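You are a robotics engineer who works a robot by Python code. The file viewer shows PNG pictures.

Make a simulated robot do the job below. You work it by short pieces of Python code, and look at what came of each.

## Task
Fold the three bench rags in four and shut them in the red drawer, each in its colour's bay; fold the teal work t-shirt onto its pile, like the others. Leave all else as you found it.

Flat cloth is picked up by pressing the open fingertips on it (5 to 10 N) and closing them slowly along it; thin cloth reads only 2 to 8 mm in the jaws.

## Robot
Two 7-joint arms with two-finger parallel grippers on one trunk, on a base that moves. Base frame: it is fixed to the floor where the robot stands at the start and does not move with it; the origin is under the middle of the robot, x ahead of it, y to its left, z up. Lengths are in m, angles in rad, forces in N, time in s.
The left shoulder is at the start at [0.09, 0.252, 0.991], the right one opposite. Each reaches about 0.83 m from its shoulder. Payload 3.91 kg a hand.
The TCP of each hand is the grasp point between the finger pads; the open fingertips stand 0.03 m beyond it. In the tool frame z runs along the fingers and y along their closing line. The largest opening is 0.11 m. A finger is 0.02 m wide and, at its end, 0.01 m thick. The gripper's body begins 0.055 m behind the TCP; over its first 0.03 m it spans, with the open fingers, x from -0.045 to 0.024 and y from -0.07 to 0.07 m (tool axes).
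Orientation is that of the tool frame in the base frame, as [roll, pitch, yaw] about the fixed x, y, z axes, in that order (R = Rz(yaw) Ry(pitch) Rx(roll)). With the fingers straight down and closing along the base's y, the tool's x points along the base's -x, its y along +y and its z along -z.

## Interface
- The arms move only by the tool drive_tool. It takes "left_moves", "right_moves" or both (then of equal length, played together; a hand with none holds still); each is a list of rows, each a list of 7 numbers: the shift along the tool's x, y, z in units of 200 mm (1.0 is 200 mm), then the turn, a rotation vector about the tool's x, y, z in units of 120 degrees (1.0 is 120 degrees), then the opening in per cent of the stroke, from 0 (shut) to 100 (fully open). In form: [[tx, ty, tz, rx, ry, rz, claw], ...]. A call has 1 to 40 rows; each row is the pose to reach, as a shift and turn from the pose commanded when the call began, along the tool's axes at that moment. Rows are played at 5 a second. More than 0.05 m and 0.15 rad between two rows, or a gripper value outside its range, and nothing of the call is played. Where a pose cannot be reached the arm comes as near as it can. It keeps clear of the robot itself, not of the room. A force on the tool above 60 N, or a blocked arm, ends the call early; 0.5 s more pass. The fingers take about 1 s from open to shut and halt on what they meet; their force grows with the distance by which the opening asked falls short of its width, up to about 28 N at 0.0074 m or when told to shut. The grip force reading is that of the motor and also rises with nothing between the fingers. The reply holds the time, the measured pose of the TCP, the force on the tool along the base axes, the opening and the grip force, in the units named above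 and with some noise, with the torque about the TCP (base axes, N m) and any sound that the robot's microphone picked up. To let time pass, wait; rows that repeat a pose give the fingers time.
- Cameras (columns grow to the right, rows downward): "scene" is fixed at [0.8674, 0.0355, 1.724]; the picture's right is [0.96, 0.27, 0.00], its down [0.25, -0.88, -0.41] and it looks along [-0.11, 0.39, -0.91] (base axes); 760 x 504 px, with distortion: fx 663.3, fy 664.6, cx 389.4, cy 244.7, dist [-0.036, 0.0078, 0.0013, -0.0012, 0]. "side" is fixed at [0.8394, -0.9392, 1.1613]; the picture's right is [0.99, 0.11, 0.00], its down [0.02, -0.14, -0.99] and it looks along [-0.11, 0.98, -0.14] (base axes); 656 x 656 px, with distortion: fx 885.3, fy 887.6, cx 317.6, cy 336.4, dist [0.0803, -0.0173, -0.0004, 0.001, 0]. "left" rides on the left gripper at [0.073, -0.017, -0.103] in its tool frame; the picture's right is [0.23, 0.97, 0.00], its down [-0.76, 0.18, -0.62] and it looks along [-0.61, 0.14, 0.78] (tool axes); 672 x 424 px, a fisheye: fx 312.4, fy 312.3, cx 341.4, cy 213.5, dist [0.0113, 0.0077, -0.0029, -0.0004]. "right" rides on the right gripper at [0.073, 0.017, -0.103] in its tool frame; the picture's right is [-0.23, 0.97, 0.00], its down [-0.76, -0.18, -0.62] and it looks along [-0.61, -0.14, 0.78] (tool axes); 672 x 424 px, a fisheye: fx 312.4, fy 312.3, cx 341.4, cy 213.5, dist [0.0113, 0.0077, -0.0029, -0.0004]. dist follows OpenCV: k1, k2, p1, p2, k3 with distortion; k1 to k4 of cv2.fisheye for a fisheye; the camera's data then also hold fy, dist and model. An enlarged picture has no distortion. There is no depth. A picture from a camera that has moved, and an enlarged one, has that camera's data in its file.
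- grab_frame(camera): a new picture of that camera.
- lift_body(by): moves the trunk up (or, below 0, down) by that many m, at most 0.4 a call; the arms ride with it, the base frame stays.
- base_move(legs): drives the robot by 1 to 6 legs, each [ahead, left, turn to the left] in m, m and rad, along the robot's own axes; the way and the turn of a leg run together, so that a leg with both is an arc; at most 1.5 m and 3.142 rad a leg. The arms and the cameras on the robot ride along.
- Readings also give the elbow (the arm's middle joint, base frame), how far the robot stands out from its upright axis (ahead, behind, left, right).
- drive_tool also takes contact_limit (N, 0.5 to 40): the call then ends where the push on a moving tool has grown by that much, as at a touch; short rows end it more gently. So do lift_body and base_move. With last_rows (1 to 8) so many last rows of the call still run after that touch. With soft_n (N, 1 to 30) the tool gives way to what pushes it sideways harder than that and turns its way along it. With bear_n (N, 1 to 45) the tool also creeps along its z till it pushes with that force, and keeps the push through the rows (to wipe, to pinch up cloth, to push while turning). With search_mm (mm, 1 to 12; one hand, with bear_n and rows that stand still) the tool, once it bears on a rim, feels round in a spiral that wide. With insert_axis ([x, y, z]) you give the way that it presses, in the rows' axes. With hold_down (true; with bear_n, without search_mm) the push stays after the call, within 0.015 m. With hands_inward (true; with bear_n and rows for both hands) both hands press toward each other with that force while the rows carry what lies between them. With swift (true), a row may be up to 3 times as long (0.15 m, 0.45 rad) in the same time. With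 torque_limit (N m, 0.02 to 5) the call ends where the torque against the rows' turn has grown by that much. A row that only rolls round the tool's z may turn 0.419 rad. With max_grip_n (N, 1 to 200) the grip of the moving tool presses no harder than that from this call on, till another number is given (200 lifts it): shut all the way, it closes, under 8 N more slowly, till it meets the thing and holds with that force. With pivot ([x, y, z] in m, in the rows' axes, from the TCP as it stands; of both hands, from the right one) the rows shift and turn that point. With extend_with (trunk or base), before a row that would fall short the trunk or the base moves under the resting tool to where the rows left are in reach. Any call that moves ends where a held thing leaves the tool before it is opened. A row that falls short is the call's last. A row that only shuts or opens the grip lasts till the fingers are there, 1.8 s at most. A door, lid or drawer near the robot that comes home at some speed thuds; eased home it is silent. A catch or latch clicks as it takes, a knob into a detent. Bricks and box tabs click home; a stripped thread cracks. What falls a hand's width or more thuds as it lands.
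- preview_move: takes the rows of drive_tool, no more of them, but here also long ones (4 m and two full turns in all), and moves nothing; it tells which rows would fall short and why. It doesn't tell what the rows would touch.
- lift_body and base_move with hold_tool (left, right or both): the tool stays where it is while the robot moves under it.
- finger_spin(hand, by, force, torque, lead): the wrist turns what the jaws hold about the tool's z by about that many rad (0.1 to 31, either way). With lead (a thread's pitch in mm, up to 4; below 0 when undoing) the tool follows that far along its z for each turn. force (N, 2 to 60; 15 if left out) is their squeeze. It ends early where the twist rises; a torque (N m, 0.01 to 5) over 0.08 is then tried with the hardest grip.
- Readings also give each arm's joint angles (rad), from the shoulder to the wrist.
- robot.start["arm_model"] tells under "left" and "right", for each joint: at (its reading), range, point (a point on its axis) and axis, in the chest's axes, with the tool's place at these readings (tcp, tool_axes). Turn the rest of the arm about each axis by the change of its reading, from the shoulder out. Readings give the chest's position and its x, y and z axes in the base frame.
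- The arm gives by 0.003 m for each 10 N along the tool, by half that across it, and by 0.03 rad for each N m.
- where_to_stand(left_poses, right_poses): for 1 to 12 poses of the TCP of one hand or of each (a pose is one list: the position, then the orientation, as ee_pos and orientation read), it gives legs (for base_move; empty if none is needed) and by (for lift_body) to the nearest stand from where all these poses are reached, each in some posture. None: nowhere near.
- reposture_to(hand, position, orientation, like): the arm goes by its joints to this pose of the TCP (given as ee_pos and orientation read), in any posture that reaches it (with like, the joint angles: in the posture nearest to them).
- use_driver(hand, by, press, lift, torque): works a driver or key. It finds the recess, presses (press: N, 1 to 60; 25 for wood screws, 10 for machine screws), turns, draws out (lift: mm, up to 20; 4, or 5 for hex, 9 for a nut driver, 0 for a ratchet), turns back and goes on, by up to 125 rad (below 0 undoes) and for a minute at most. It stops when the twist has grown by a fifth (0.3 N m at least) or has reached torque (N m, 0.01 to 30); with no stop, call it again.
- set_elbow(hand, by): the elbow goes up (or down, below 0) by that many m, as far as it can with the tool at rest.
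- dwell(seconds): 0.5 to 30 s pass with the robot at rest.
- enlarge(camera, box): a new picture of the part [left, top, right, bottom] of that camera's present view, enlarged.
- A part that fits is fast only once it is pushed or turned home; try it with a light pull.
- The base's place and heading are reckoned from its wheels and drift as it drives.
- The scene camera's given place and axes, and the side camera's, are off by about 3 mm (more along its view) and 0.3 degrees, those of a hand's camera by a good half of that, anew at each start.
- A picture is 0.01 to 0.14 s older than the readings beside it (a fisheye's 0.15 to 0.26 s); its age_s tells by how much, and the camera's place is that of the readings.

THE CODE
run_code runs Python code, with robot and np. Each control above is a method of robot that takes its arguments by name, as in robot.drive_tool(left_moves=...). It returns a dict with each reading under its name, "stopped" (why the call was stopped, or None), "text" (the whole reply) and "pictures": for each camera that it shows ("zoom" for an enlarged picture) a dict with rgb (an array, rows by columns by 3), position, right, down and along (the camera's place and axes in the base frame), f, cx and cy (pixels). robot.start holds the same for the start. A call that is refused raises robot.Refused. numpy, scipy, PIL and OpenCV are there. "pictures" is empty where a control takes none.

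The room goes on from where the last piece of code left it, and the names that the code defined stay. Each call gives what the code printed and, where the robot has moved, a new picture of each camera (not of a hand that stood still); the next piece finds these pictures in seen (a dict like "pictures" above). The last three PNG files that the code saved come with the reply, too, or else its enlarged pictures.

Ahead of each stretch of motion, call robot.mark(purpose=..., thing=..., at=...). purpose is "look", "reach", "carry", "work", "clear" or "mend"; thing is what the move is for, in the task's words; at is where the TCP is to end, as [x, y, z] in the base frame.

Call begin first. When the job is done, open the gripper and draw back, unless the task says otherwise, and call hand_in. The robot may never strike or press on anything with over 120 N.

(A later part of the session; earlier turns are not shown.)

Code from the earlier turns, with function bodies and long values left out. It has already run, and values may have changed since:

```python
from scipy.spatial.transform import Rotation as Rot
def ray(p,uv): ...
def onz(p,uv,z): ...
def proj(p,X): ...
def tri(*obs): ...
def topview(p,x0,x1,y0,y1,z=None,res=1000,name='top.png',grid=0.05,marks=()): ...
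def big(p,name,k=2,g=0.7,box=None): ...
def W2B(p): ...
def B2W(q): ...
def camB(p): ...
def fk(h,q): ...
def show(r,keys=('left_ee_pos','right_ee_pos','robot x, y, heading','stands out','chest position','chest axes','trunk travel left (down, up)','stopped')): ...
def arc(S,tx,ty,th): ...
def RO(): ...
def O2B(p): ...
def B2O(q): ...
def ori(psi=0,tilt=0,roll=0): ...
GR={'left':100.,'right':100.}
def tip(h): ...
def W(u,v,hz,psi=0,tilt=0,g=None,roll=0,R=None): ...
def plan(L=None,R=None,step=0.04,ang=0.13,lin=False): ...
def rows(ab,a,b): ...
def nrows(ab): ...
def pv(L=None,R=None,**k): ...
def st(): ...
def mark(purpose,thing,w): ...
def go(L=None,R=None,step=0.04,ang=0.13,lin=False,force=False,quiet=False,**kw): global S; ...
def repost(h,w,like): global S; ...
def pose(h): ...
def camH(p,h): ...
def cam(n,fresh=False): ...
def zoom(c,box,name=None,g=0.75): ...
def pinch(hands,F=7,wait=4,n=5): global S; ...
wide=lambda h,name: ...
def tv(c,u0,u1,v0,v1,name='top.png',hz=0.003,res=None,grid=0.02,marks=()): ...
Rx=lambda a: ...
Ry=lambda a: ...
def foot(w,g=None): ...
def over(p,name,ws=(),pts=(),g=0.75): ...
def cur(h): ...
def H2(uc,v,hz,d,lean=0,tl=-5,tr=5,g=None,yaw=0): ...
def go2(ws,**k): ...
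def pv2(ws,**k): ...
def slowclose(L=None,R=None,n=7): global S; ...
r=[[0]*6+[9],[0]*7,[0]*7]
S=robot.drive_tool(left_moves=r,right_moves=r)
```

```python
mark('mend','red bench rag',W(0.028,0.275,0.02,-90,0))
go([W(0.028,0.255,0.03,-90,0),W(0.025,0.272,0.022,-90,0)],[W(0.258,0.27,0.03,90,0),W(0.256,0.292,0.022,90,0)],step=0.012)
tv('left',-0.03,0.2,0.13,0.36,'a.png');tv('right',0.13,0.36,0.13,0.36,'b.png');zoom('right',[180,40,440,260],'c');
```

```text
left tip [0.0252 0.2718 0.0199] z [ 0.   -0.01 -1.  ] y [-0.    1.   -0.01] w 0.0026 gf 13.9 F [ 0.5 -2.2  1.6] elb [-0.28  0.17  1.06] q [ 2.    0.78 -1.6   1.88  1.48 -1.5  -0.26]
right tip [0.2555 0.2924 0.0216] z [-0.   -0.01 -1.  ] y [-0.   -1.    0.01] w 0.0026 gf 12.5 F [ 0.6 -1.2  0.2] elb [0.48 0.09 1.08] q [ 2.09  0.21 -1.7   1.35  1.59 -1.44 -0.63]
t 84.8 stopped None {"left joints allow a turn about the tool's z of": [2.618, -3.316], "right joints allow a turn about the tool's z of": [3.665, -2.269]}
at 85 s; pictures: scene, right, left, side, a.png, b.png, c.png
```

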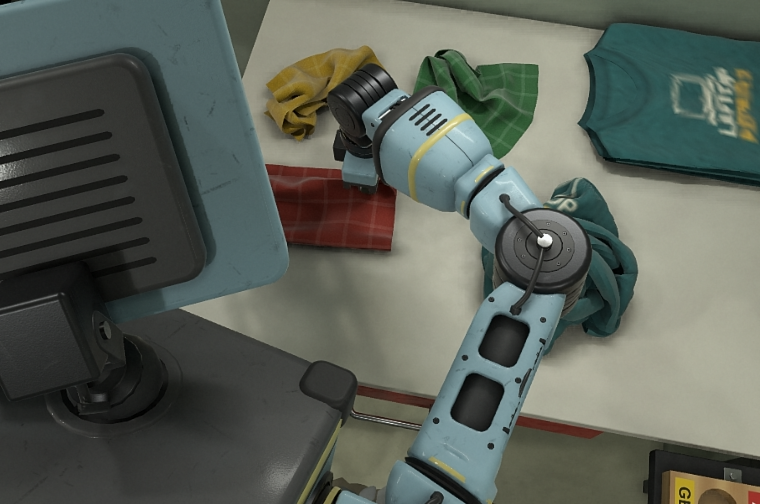

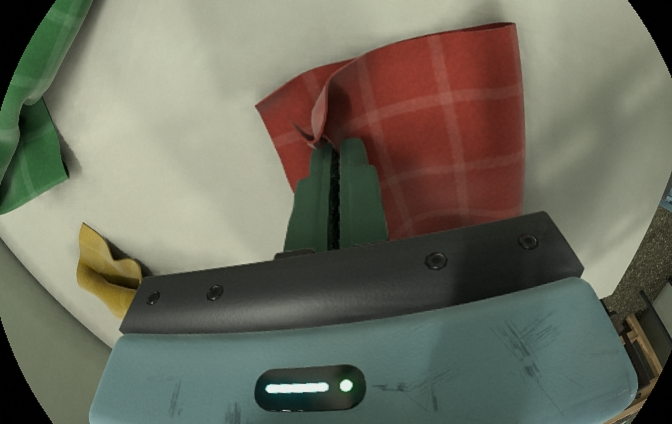

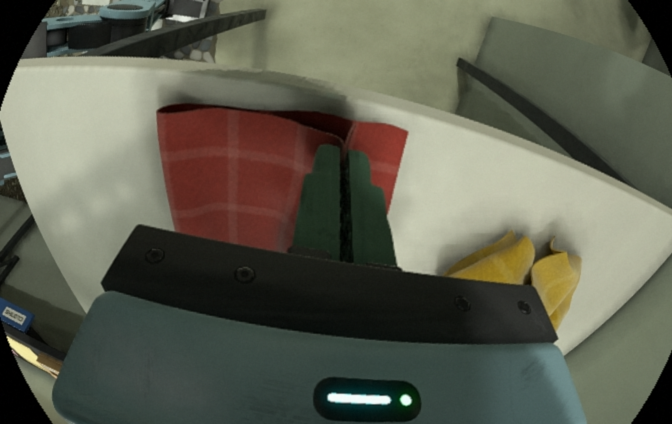

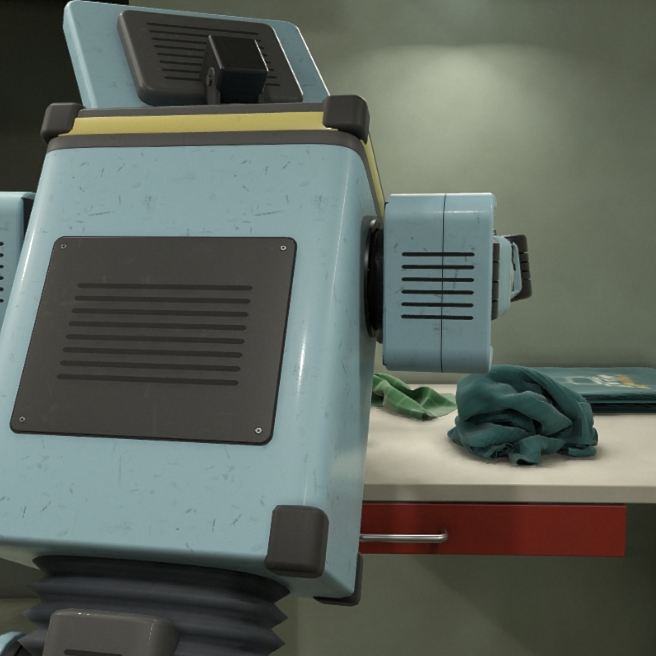

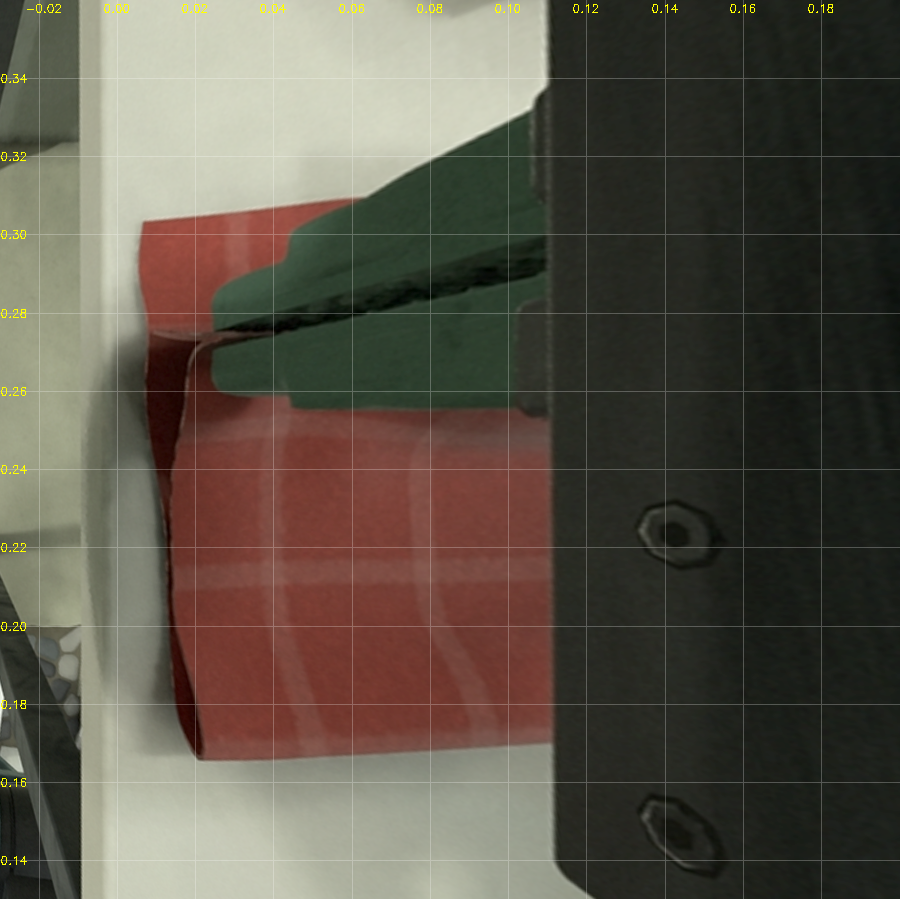

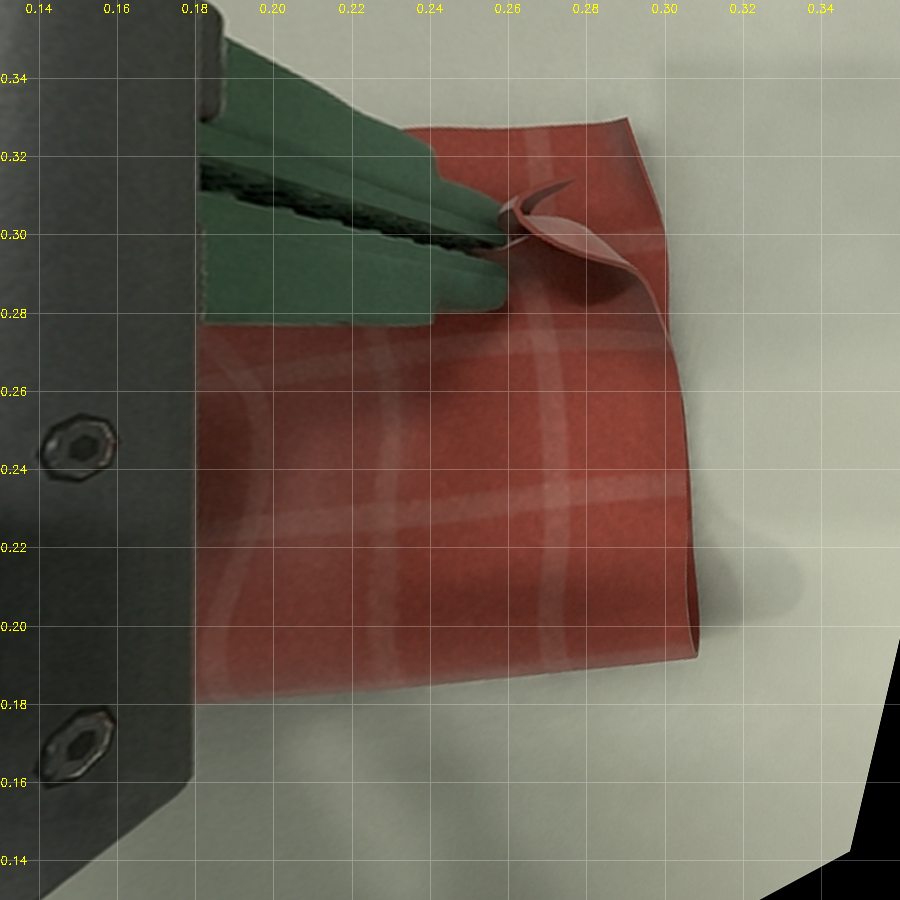

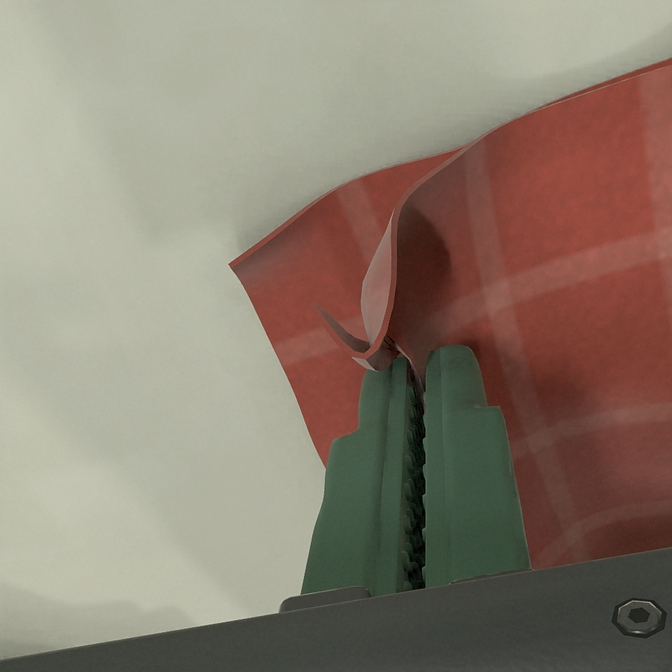

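```python
def WL(u,v,hz,psi,lean,g=None,tilt=0): return W(u,v,hz,R=Rx(lean)@ori(psi,tilt),g=g)
mark('mend','red bench rag',WL(0.025,0.282,0.01,-90,35))
go([WL(0.025,0.276,0.024,-90,38),WL(0.024,0.281,0.011,-90,38)],[WL(0.257,0.298,0.024,90,38),WL(0.259,0.305,0.011,90,38)],step=0.01)
mark('clear','red bench rag',WL(0.03,0.23,0.1,-90,0))
go([WL(0.024,0.281,0.018,-90,38,0.028),WL(0.024,0.268,0.045,-90,30,0.04),WL(0.02,0.24,0.10,-90,5)],[WL(0.259,0.305,0.018,90,38,0.028),WL(0.259,0.292,0.045,90,30,0.04),WL(0.28,0.26,0.10,90,5)],step=[0.003,0.015,0.03])
tv('left',-0.03,0.2,0.13,0.36,'a.png');tv('right',0.13,0.36,0.13,0.36,'b.png');tv('scene',0.08,0.36,0.12,0.36,'c.png');
```

```text
left tip [0.0234 0.2809 0.0113] z [-0.    0.62 -0.79] y [0.   0.79 0.62] w 0.0026 gf 14.2 F [ 1. -2.  2.] elb [-0.29  0.16  1.04] q [ 1.94  0.83 -1.78  2.28  0.61 -1.51  0.2 ]
right tip [0.259  0.3044 0.0119] z [-0.    0.62 -0.79] y [ 0.   -0.79 -0.62] w 0.0026 gf 12.4 F [-0.2 -0.4  1.6] elb [0.53 0.07 1.08] q [ 2.09  0.37 -1.89  1.87  0.76 -1.18 -0.  ]
t 86.7 stopped None {"left joints allow a turn about the tool's z of": [3.665, -4.363], "right joints allow a turn about the tool's z of": [4.363, -3.665]}
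left tip [0.0199 0.2402 0.099 ] z [-0.    0.09 -1.  ] y [0.   1.   0.09] w 0.04 gf 0.0 F [ 0.2 -2.4  1.6] elb [-0.29  0.16  1.1 ] q [ 2.14  0.84 -1.54  2.09  1.54 -1.6  -0.12]
right tip [0.2805 0.2602 0.0984] z [-0.    0.09 -1.  ] y [ 0.   -1.   -0.09] w 0.0397 gf 0.1 F [ 0.5 -0.6  0.1] elb [0.53 0.06 1.14] q [ 2.26  0.37 -1.7   1.65  1.63 -1.44 -0.5 ]
t 88.8 stopped None {"left joints allow a turn about the tool's z of": [2.793, -3.142], "right joints allow a turn about the tool's z of": [3.491, -2.443]}
at 89 s; pictures: scene, right, left, side, a.png, b.png, c.png
```

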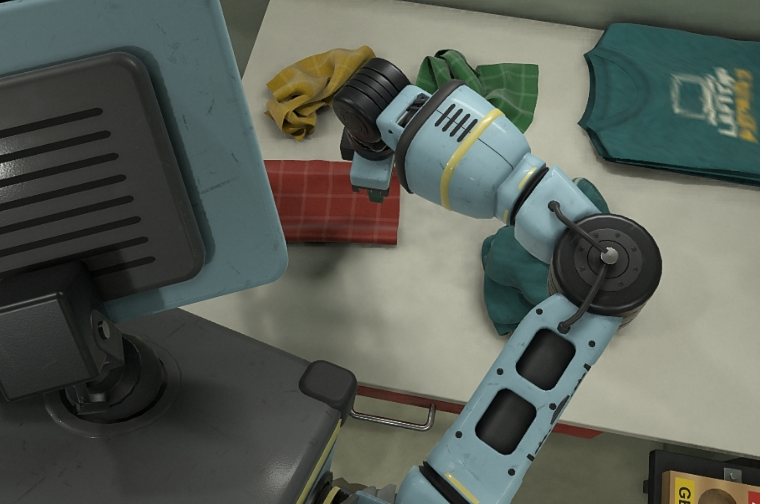

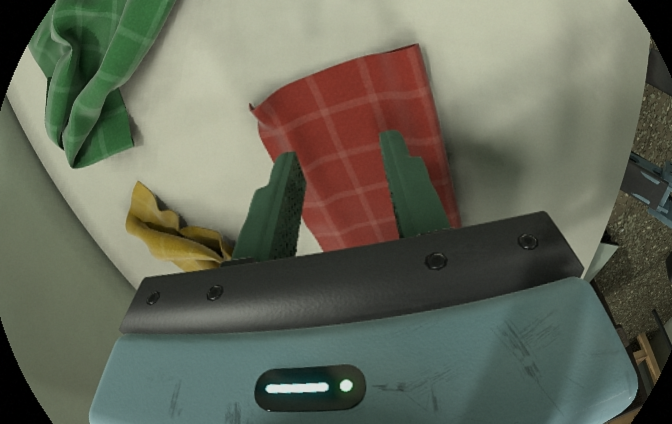

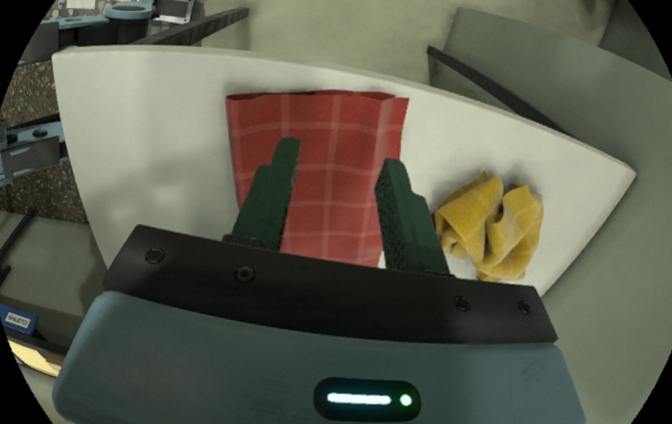

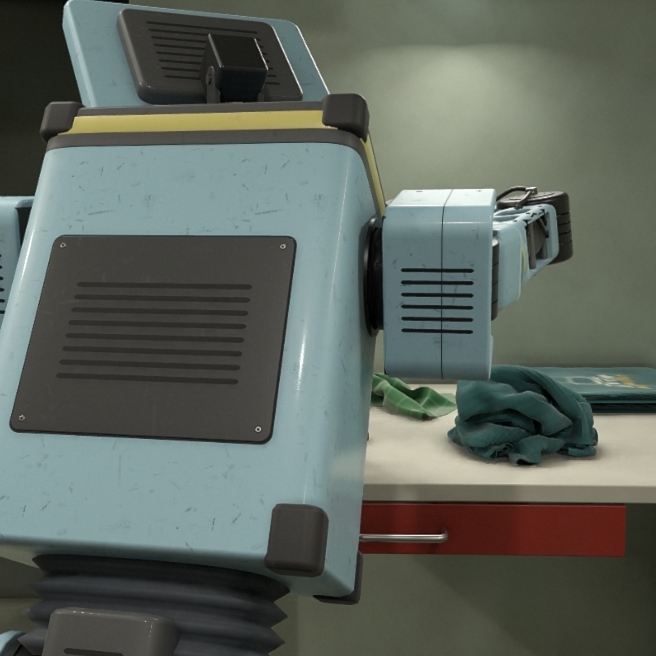

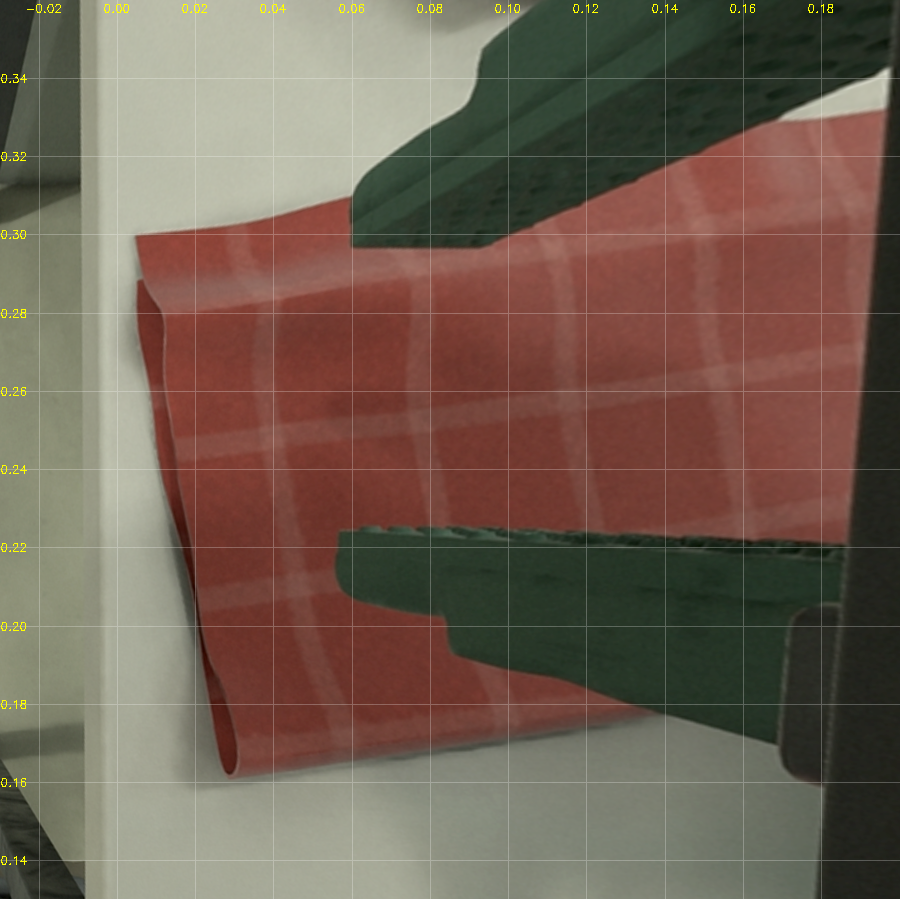

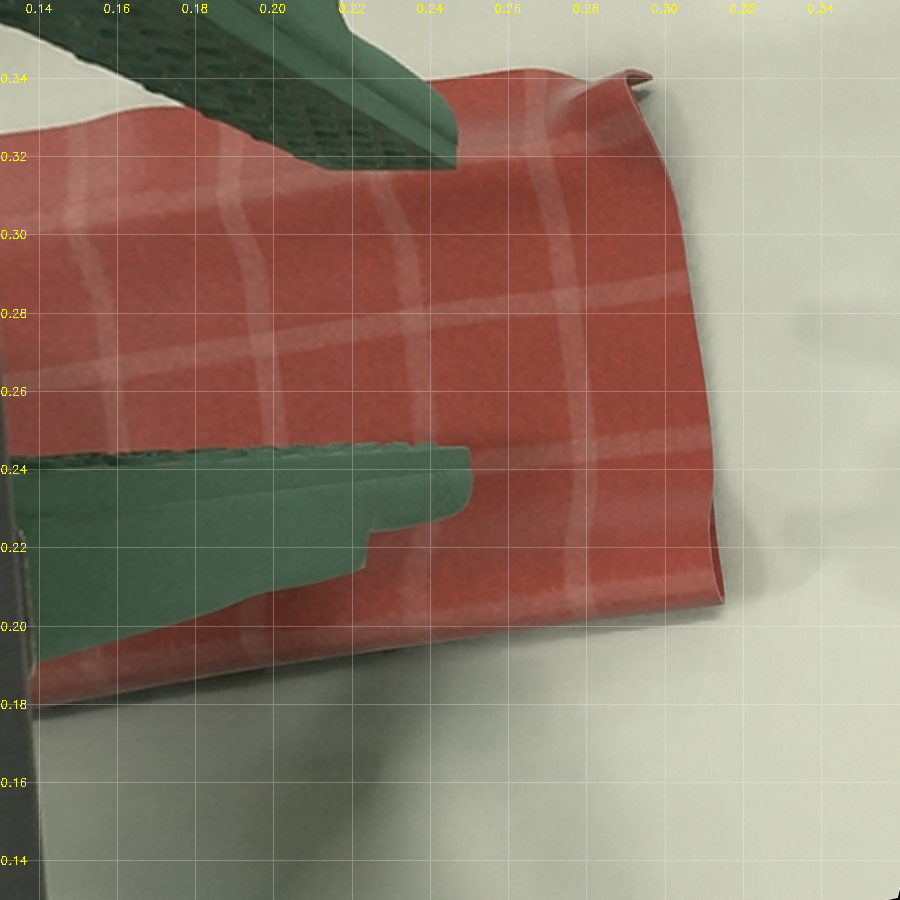

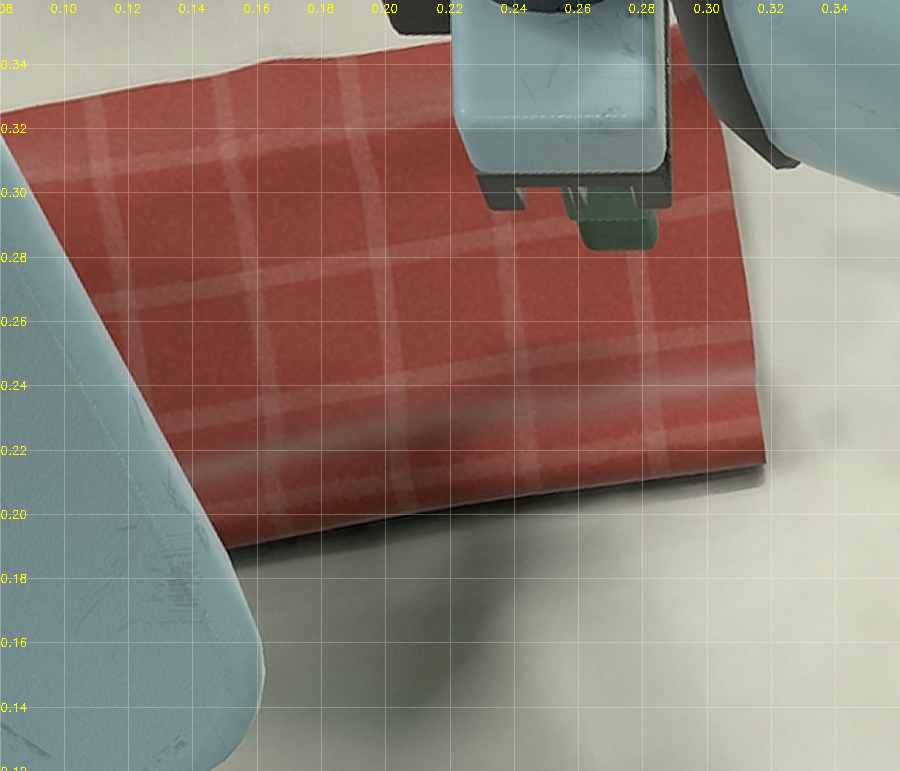

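```python
wl=W(0.161,0.251,0.006,7.5,0,0.05);wr=W(0.40,0.30,0.15,80,25,0.05)
mark('reach','red bench rag',wl)
go([W(0.12,0.245,0.09,-30,0,0.05),W(0.161,0.251,0.04,7.5,0,0.05),wl],[W(0.35,0.28,0.13,85,12),wr,wr],step=[0.04,0.03,0.015])
pinch(['left'],F=8,wait=3,n=6)
zoom('left',[200,40,480,280],'a');zoom('right',[180,40,480,260],'b');
```

```text
left tip [0.1614 0.251  0.0068] z [ 0.  0. -1.] y [-0.99 -0.13 -0.  ] w 0.0502 gf 0.0 F [-0.4  1.1  0.2] elb [-0.16  0.2   1.05] q [ 1.99  0.4  -1.62  1.7   1.45 -1.49  1.64]
right tip [0.4    0.3003 0.1505] z [-0.42  0.07 -0.91] y [-0.17 -0.98  0.  ] w 0.0496 gf 0.1 F [ 0.1 -0.6  0.3] elb [0.61 0.   1.11] q [ 2.17  0.68 -1.5   1.41  1.94 -1.41 -0.88]
t 92.4 stopped None {"left joints allow a turn about the tool's z of": [4.538, -1.396], "right joints allow a turn about the tool's z of": [4.363, -2.094]}
left tip [0.1624 0.2512 0.0019] z [ 0.    0.01 -1.  ] y [-0.99 -0.13 -0.  ] w 0.0023 gf 24.5 F [0.  1.1 8.2] elb [-0.15  0.2   1.05] q [ 1.98  0.4  -1.62  1.69  1.44 -1.49  1.64]
right tip [0.3998 0.3    0.1508] z [-0.42  0.07 -0.91] y [-0.17 -0.98  0.  ] w 0.0496 gf 0.2 F [ 0.3 -0.4  0.2] elb [0.61 0.   1.11] q [ 2.17  0.68 -1.5   1.41  1.94 -1.41 -0.88]
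t 97.1 stopped None {'left_mean force': [-0.93, 0.68, 7.28], 'right_mean force': [0.32, -0.5, 0.21], "left joints allow a turn about the tool's z of": [4.538, -1.396]}
at 97 s; pictures: scene, right, left, side, a.png, b.png
```

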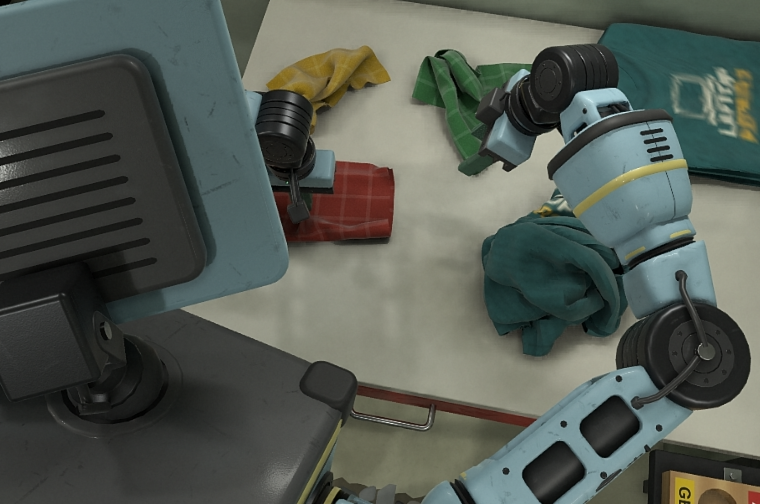

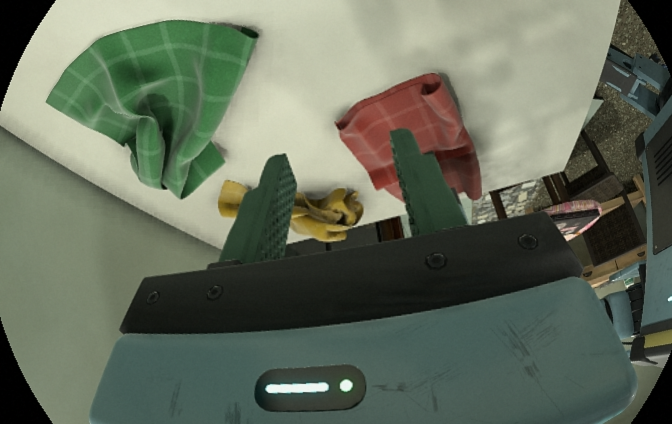

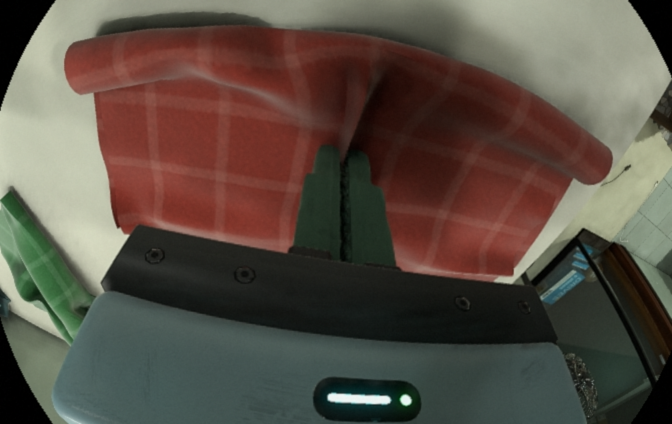

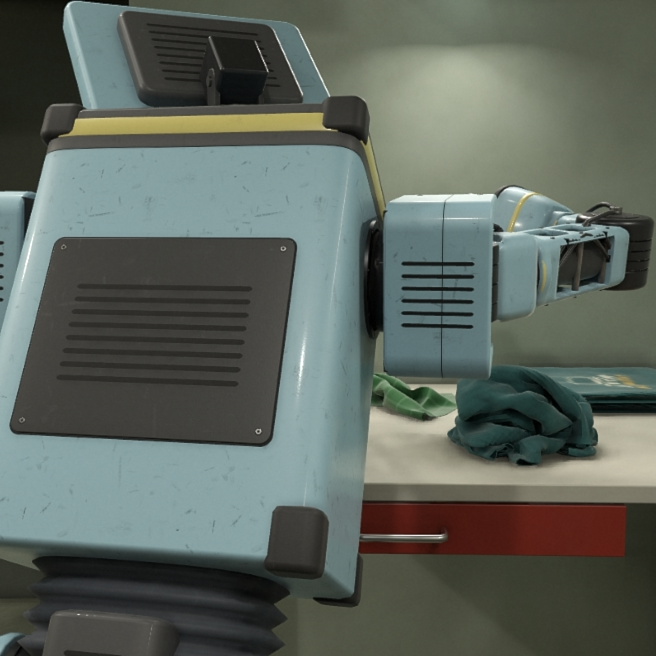

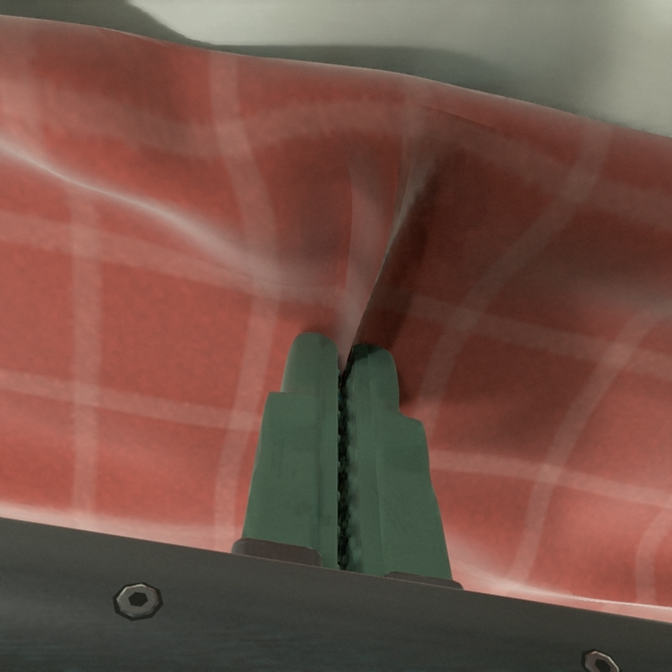

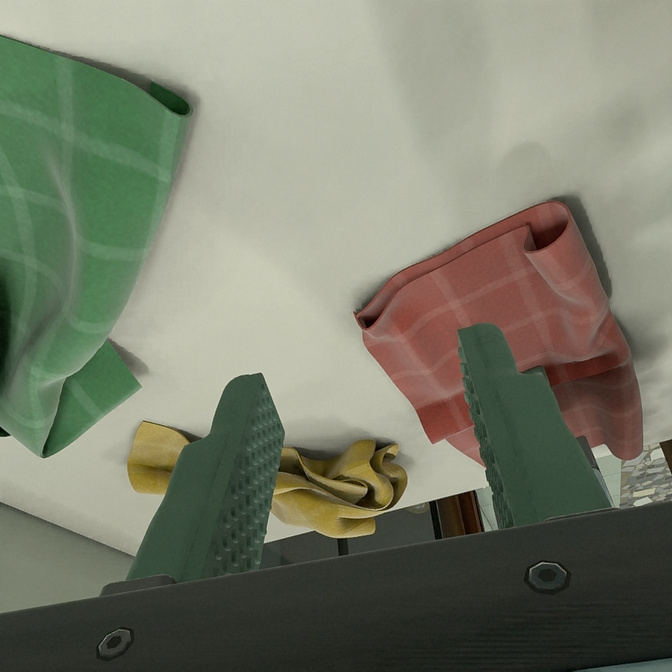

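```python
wl=W(0.162,0.251,0.04,7.5,0)
mark('work','red bench rag',wl)
go([wl],None,step=0.015)
zoom('left',[60,10,620,300],'a');zoom('right',[300,50,520,230],'b');zoom('scene',[250,130,430,270],'c');
```

```text
left tip [0.1611 0.2509 0.0368] z [ 0. -0. -1.] y [-0.99 -0.13 -0.  ] w 0.0023 gf 24.3 F [-0.3  1.  -0.1] elb [-0.16  0.2   1.06] q [ 2.02  0.41 -1.57  1.71  1.5  -1.55  1.64]
right tip [0.3999 0.3004 0.1507] z [-0.42  0.07 -0.91] y [-0.17 -0.98  0.  ] w 0.0496 gf 0.1 F [ 0.3 -0.7  0.3] elb [0.61 0.   1.11] q [ 2.17  0.68 -1.5   1.41  1.94 -1.41 -0.88]
t 98.2 stopped None {"left joints allow a turn about the tool's z of": [4.538, -1.396]}
at 98 s; pictures: scene, left, side, a.png, b.png, c.png
```

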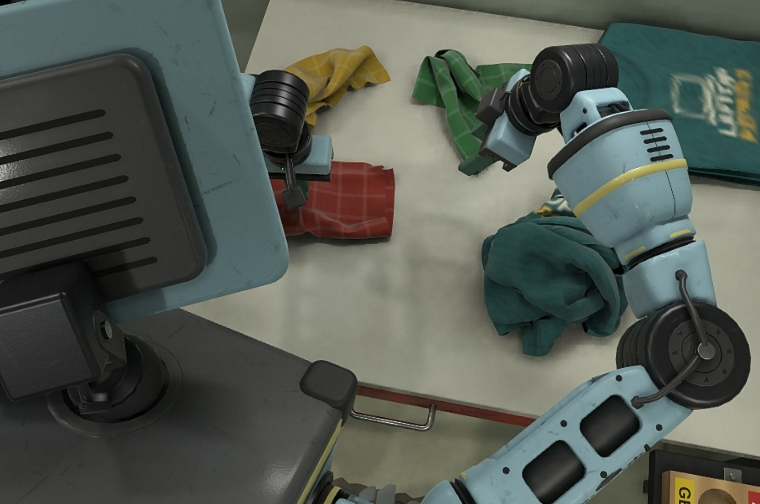

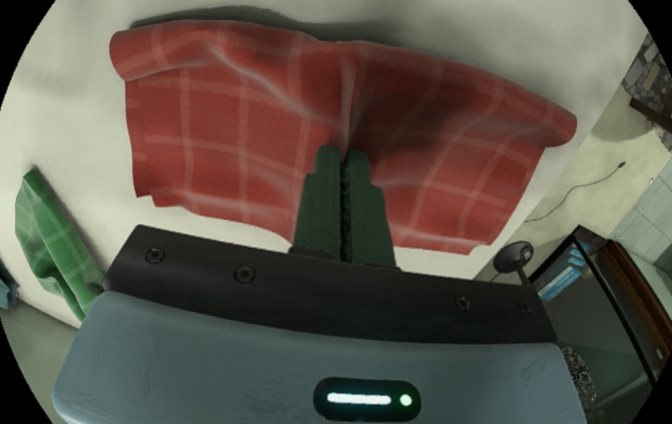

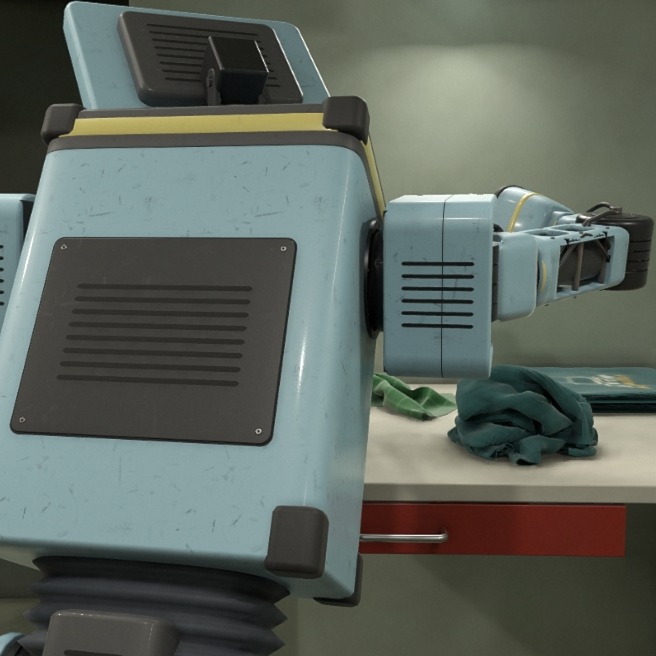

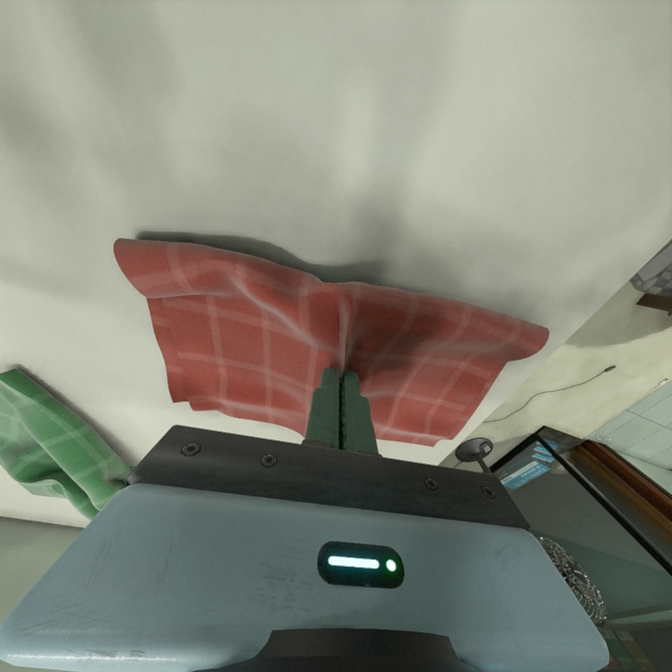

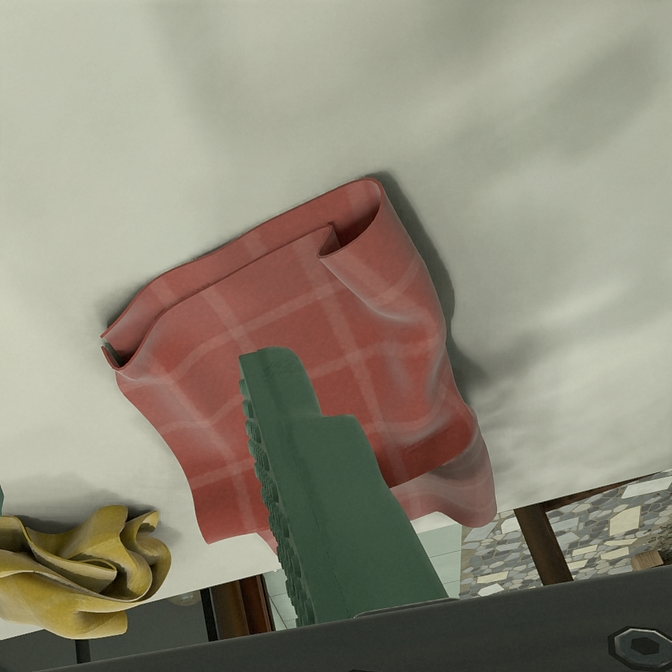

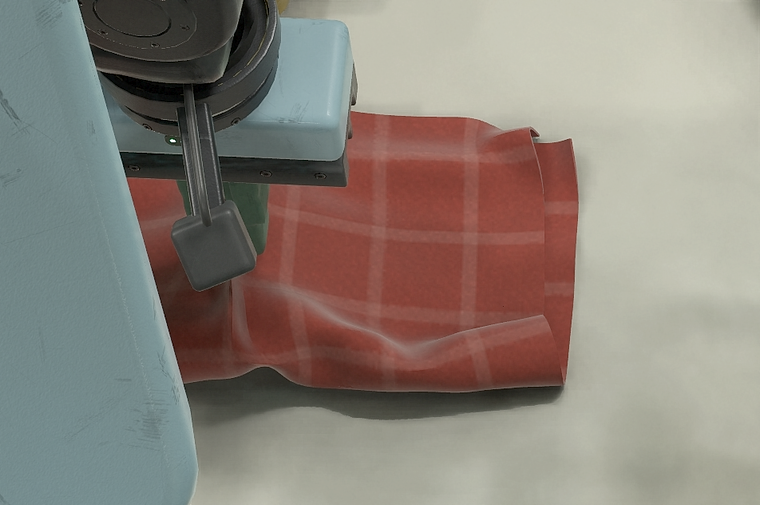

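```python
wl=W(0.162,0.251,0.003,7.5,0)
mark('mend','red bench rag',wl)
go([wl],None,step=0.012,quiet=True)
go([W(0.162,0.251,0.002,7.5,0,0.025),W(0.1625,0.251,0.002,7.5,0,0.062),W(0.162,0.251,0.03,7.5,0,0.062),W(0.12,0.24,0.10,-20,0,0.05)],None,step=[0.0003,0.0002,0.015,0.03])
tv('scene',0.08,0.36,0.12,0.38,'a.png');tv('left',-0.03,0.35,0.1,0.38,'b.png');zoom('right',[300,50,520,230],'c');
```

```text
left tip [0.1197 0.2401 0.1   ] z [ 0.01  0.   -1.  ] y [-0.94  0.34 -0.01] w 0.0499 gf 0.1 F [0.1 0.5 0.5] elb [-0.2  0.2  1.1] q [ 2.13  0.54 -1.52  1.86  1.61 -1.62  1.18]
right tip [0.4001 0.3005 0.1503] z [-0.42  0.07 -0.91] y [-0.17 -0.98  0.  ] w 0.0496 gf 0.0 F [ 0.3 -0.5  0.3] elb [0.61 0.   1.11] q [ 2.17  0.68 -1.5   1.41  1.94 -1.41 -0.88]
t 102.5 stopped None {"left joints allow a turn about the tool's z of": [4.189, -1.745]}
at 102 s; pictures: scene, left, side, a.png, b.png, c.png
```

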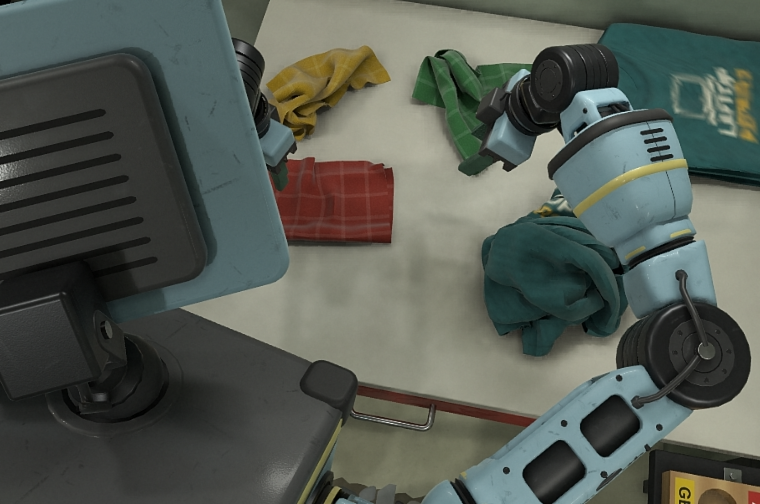

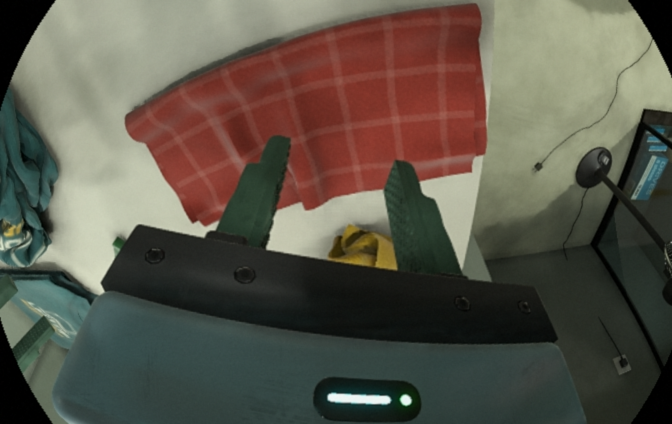

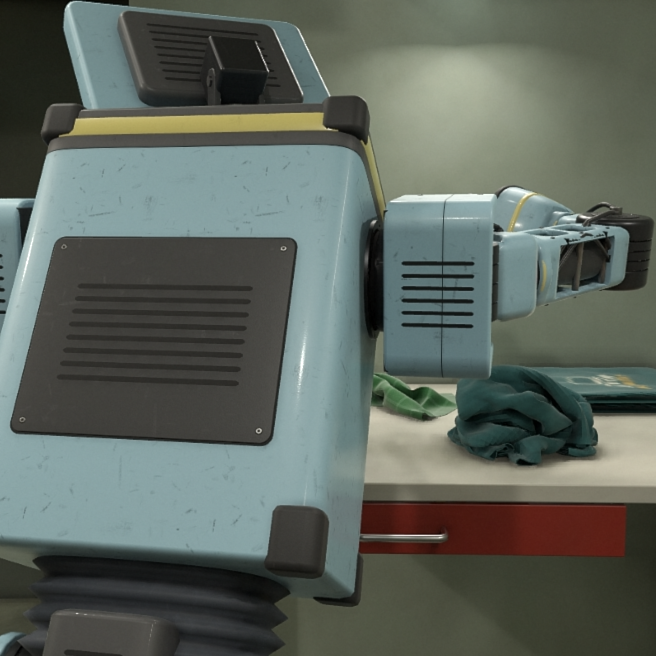

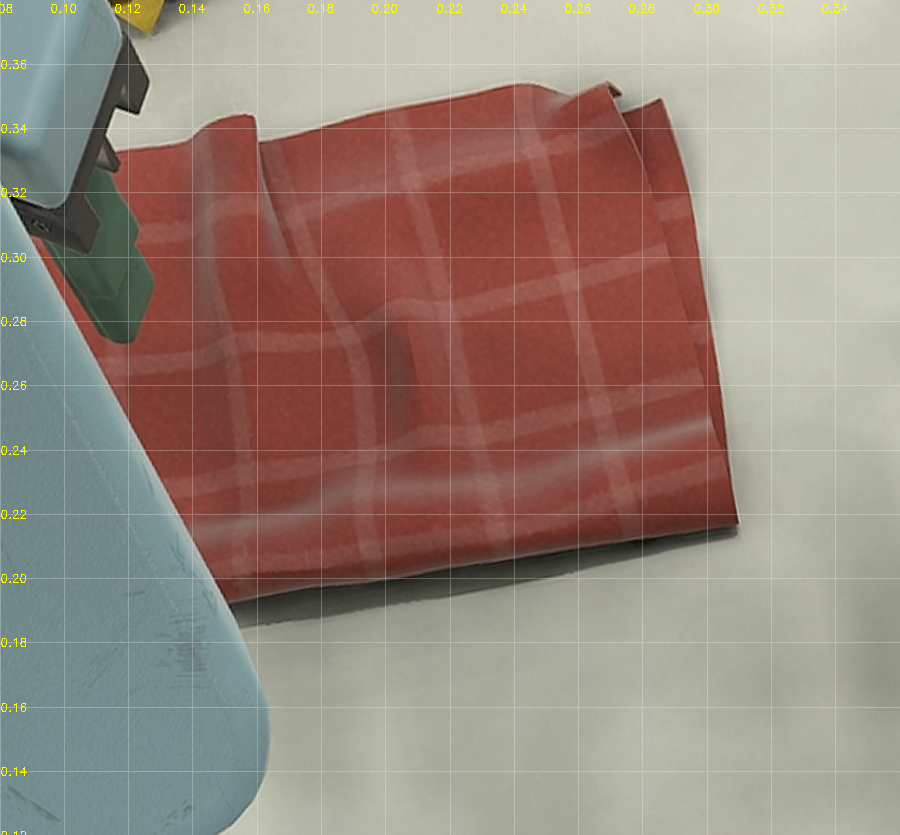

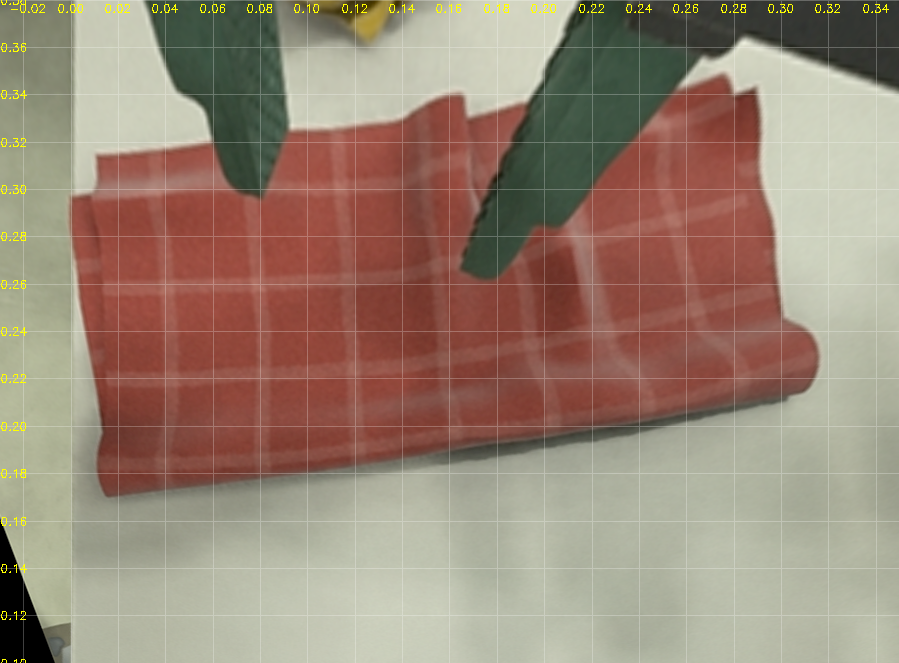

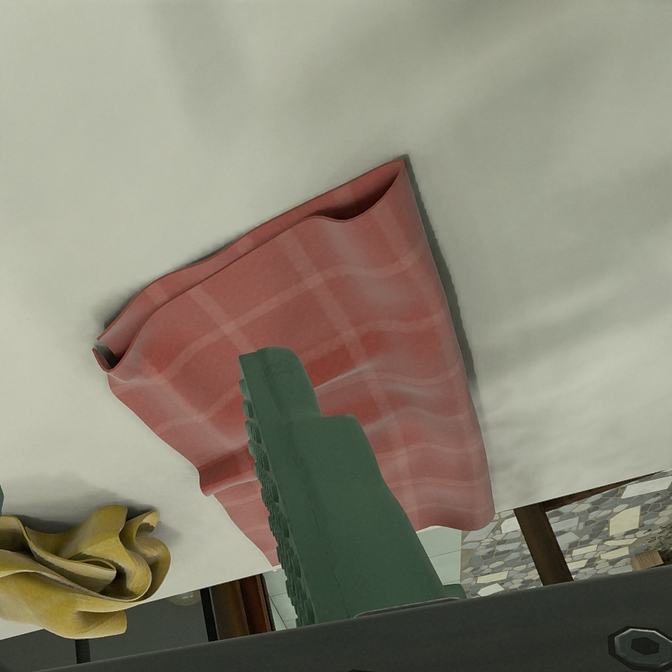

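```python
Rz=lambda a:Rot.from_euler('z',a,degrees=True).as_matrix()
def WA(u,v,hz,ax,lean,g=None,flip=0,tilt=0):
    "jaws close along direction ax (deg); lean>0: fingers point toward -ax"
    return W(u,v,hz,R=Rz(ax)@Ry(lean)@ori(flip,tilt),g=g)
wr=WA(0.279,0.274,0.005,9,3,0.044)
mark('reach','red bench rag',wr)
go([W(0.03,0.22,0.13,-60,15),W(-0.04,0.22,0.16,-80,30)],[WA(0.285,0.274,0.05,20,3,0.044),wr],step=[0.035,0.02])
over(zoom('right',[220,40,460,260]),'a',[cur('right')])
```

```text
left tip [-0.0407  0.22    0.1602] z [ 0.49  0.09 -0.87] y [-0.17  0.99  0.  ] w 0.0499 gf 0.0 F [ 1.5 -1.9  2.1] elb [-0.41  0.03  1.09] q [ 2.01  1.36 -1.27  2.23  1.85 -1.25 -0.34]
right tip [0.279  0.2741 0.0054] z [-0.05 -0.01 -1.  ] y [-0.99 -0.16  0.05] w 0.0435 gf 0.1 F [-0.1  0.   0.5] elb [0.51 0.08 1.1 ] q [ 2.14  0.3  -1.83  1.47  1.67 -1.29  0.78]
t 105.6 stopped None {"left joints allow a turn about the tool's z of": [2.618, -3.316], "right joints allow a turn about the tool's z of": [2.269, -3.665]}
at 106 s; pictures: scene, right, left, side, a.png
```

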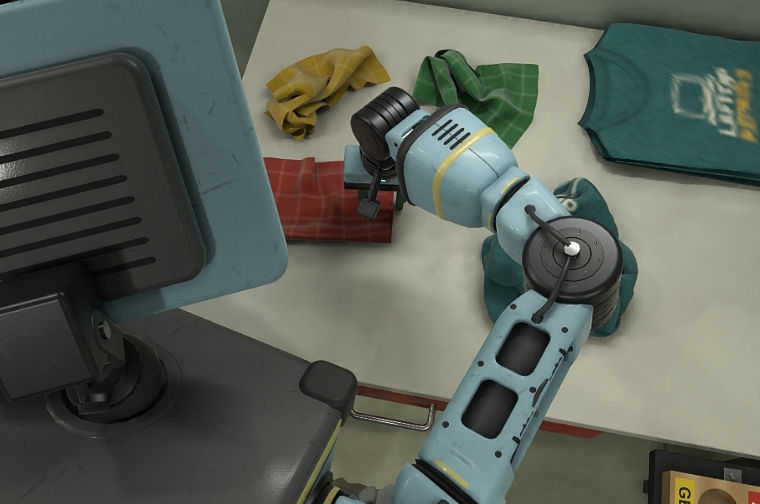

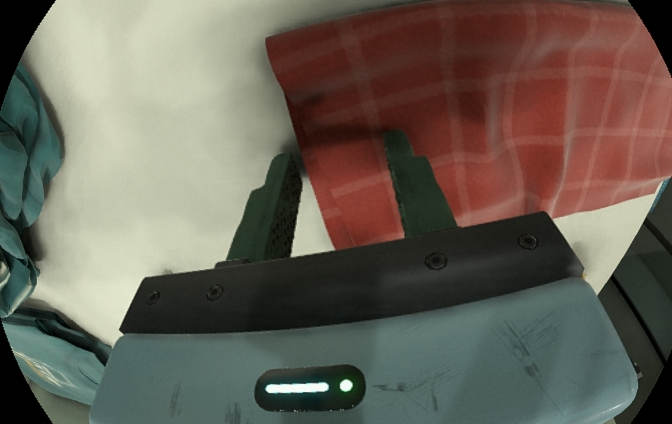

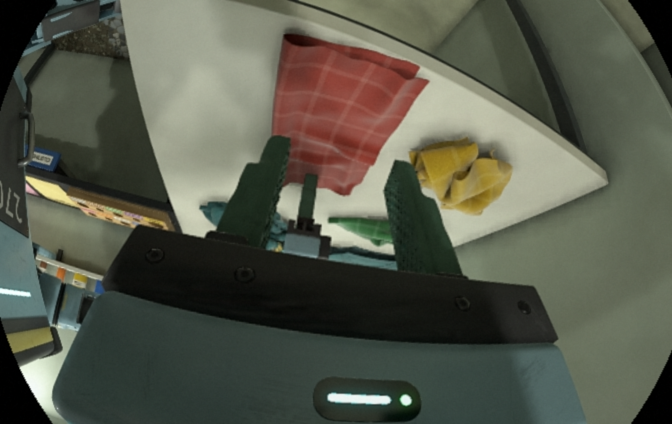

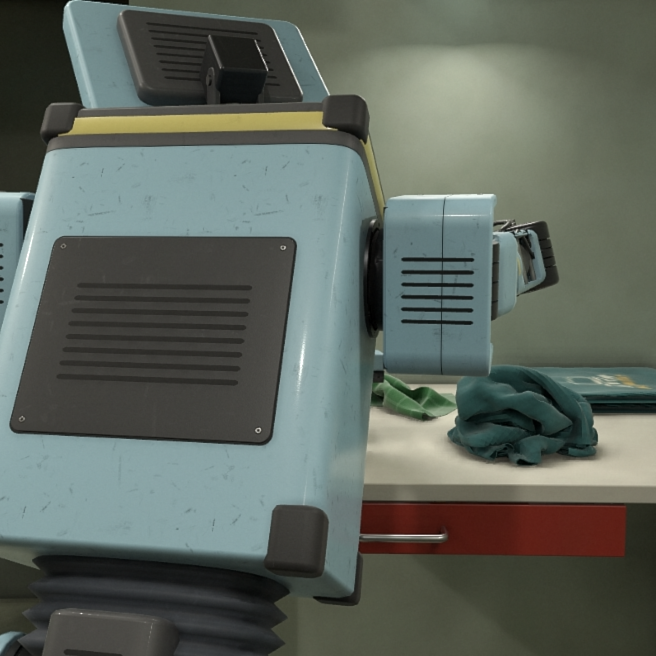

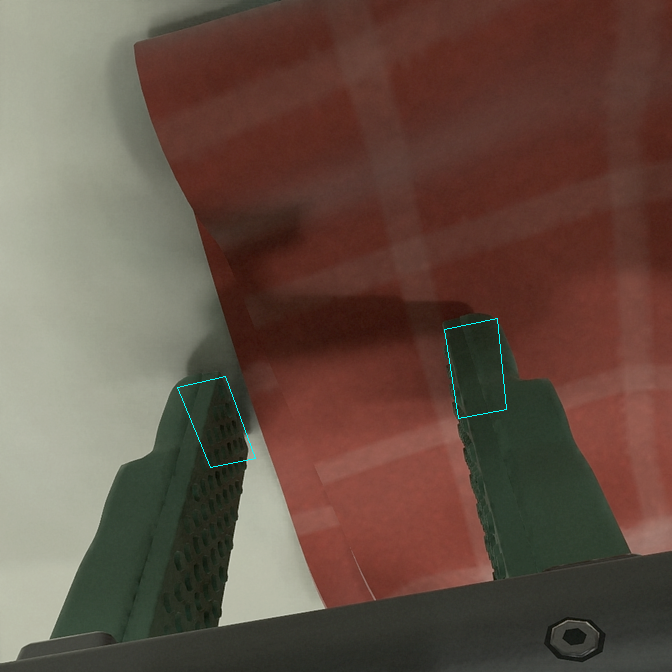

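```python
pinch(['right'],F=8,wait=3,n=6)
zoom('right',[220,40,460,260],'a');
```

```text
left tip [-0.0403  0.2195  0.1603] z [ 0.49  0.09 -0.87] y [-0.17  0.99  0.  ] w 0.0499 gf 0.0 F [ 1.6 -2.1  2.1] elb [-0.41  0.03  1.09] q [ 2.01  1.36 -1.27  2.23  1.85 -1.26 -0.33]
right tip [0.2775 0.2741 0.0027] z [-0.05 -0.   -1.  ] y [-0.99 -0.15  0.05] w 0.0104 gf 26.7 F [-1.1  0.5  7.7] elb [0.51 0.08 1.09] q [ 2.13  0.3  -1.83  1.47  1.66 -1.28  0.79]
t 108.9 stopped None {'left_mean force': [1.69, -1.9, 2.07], 'right_mean force': [-0.11, -0.39, 7.35], "right joints allow a turn about the tool's z of": [2.269, -3.665]}
at 109 s; pictures: scene, right, side, a.png
```

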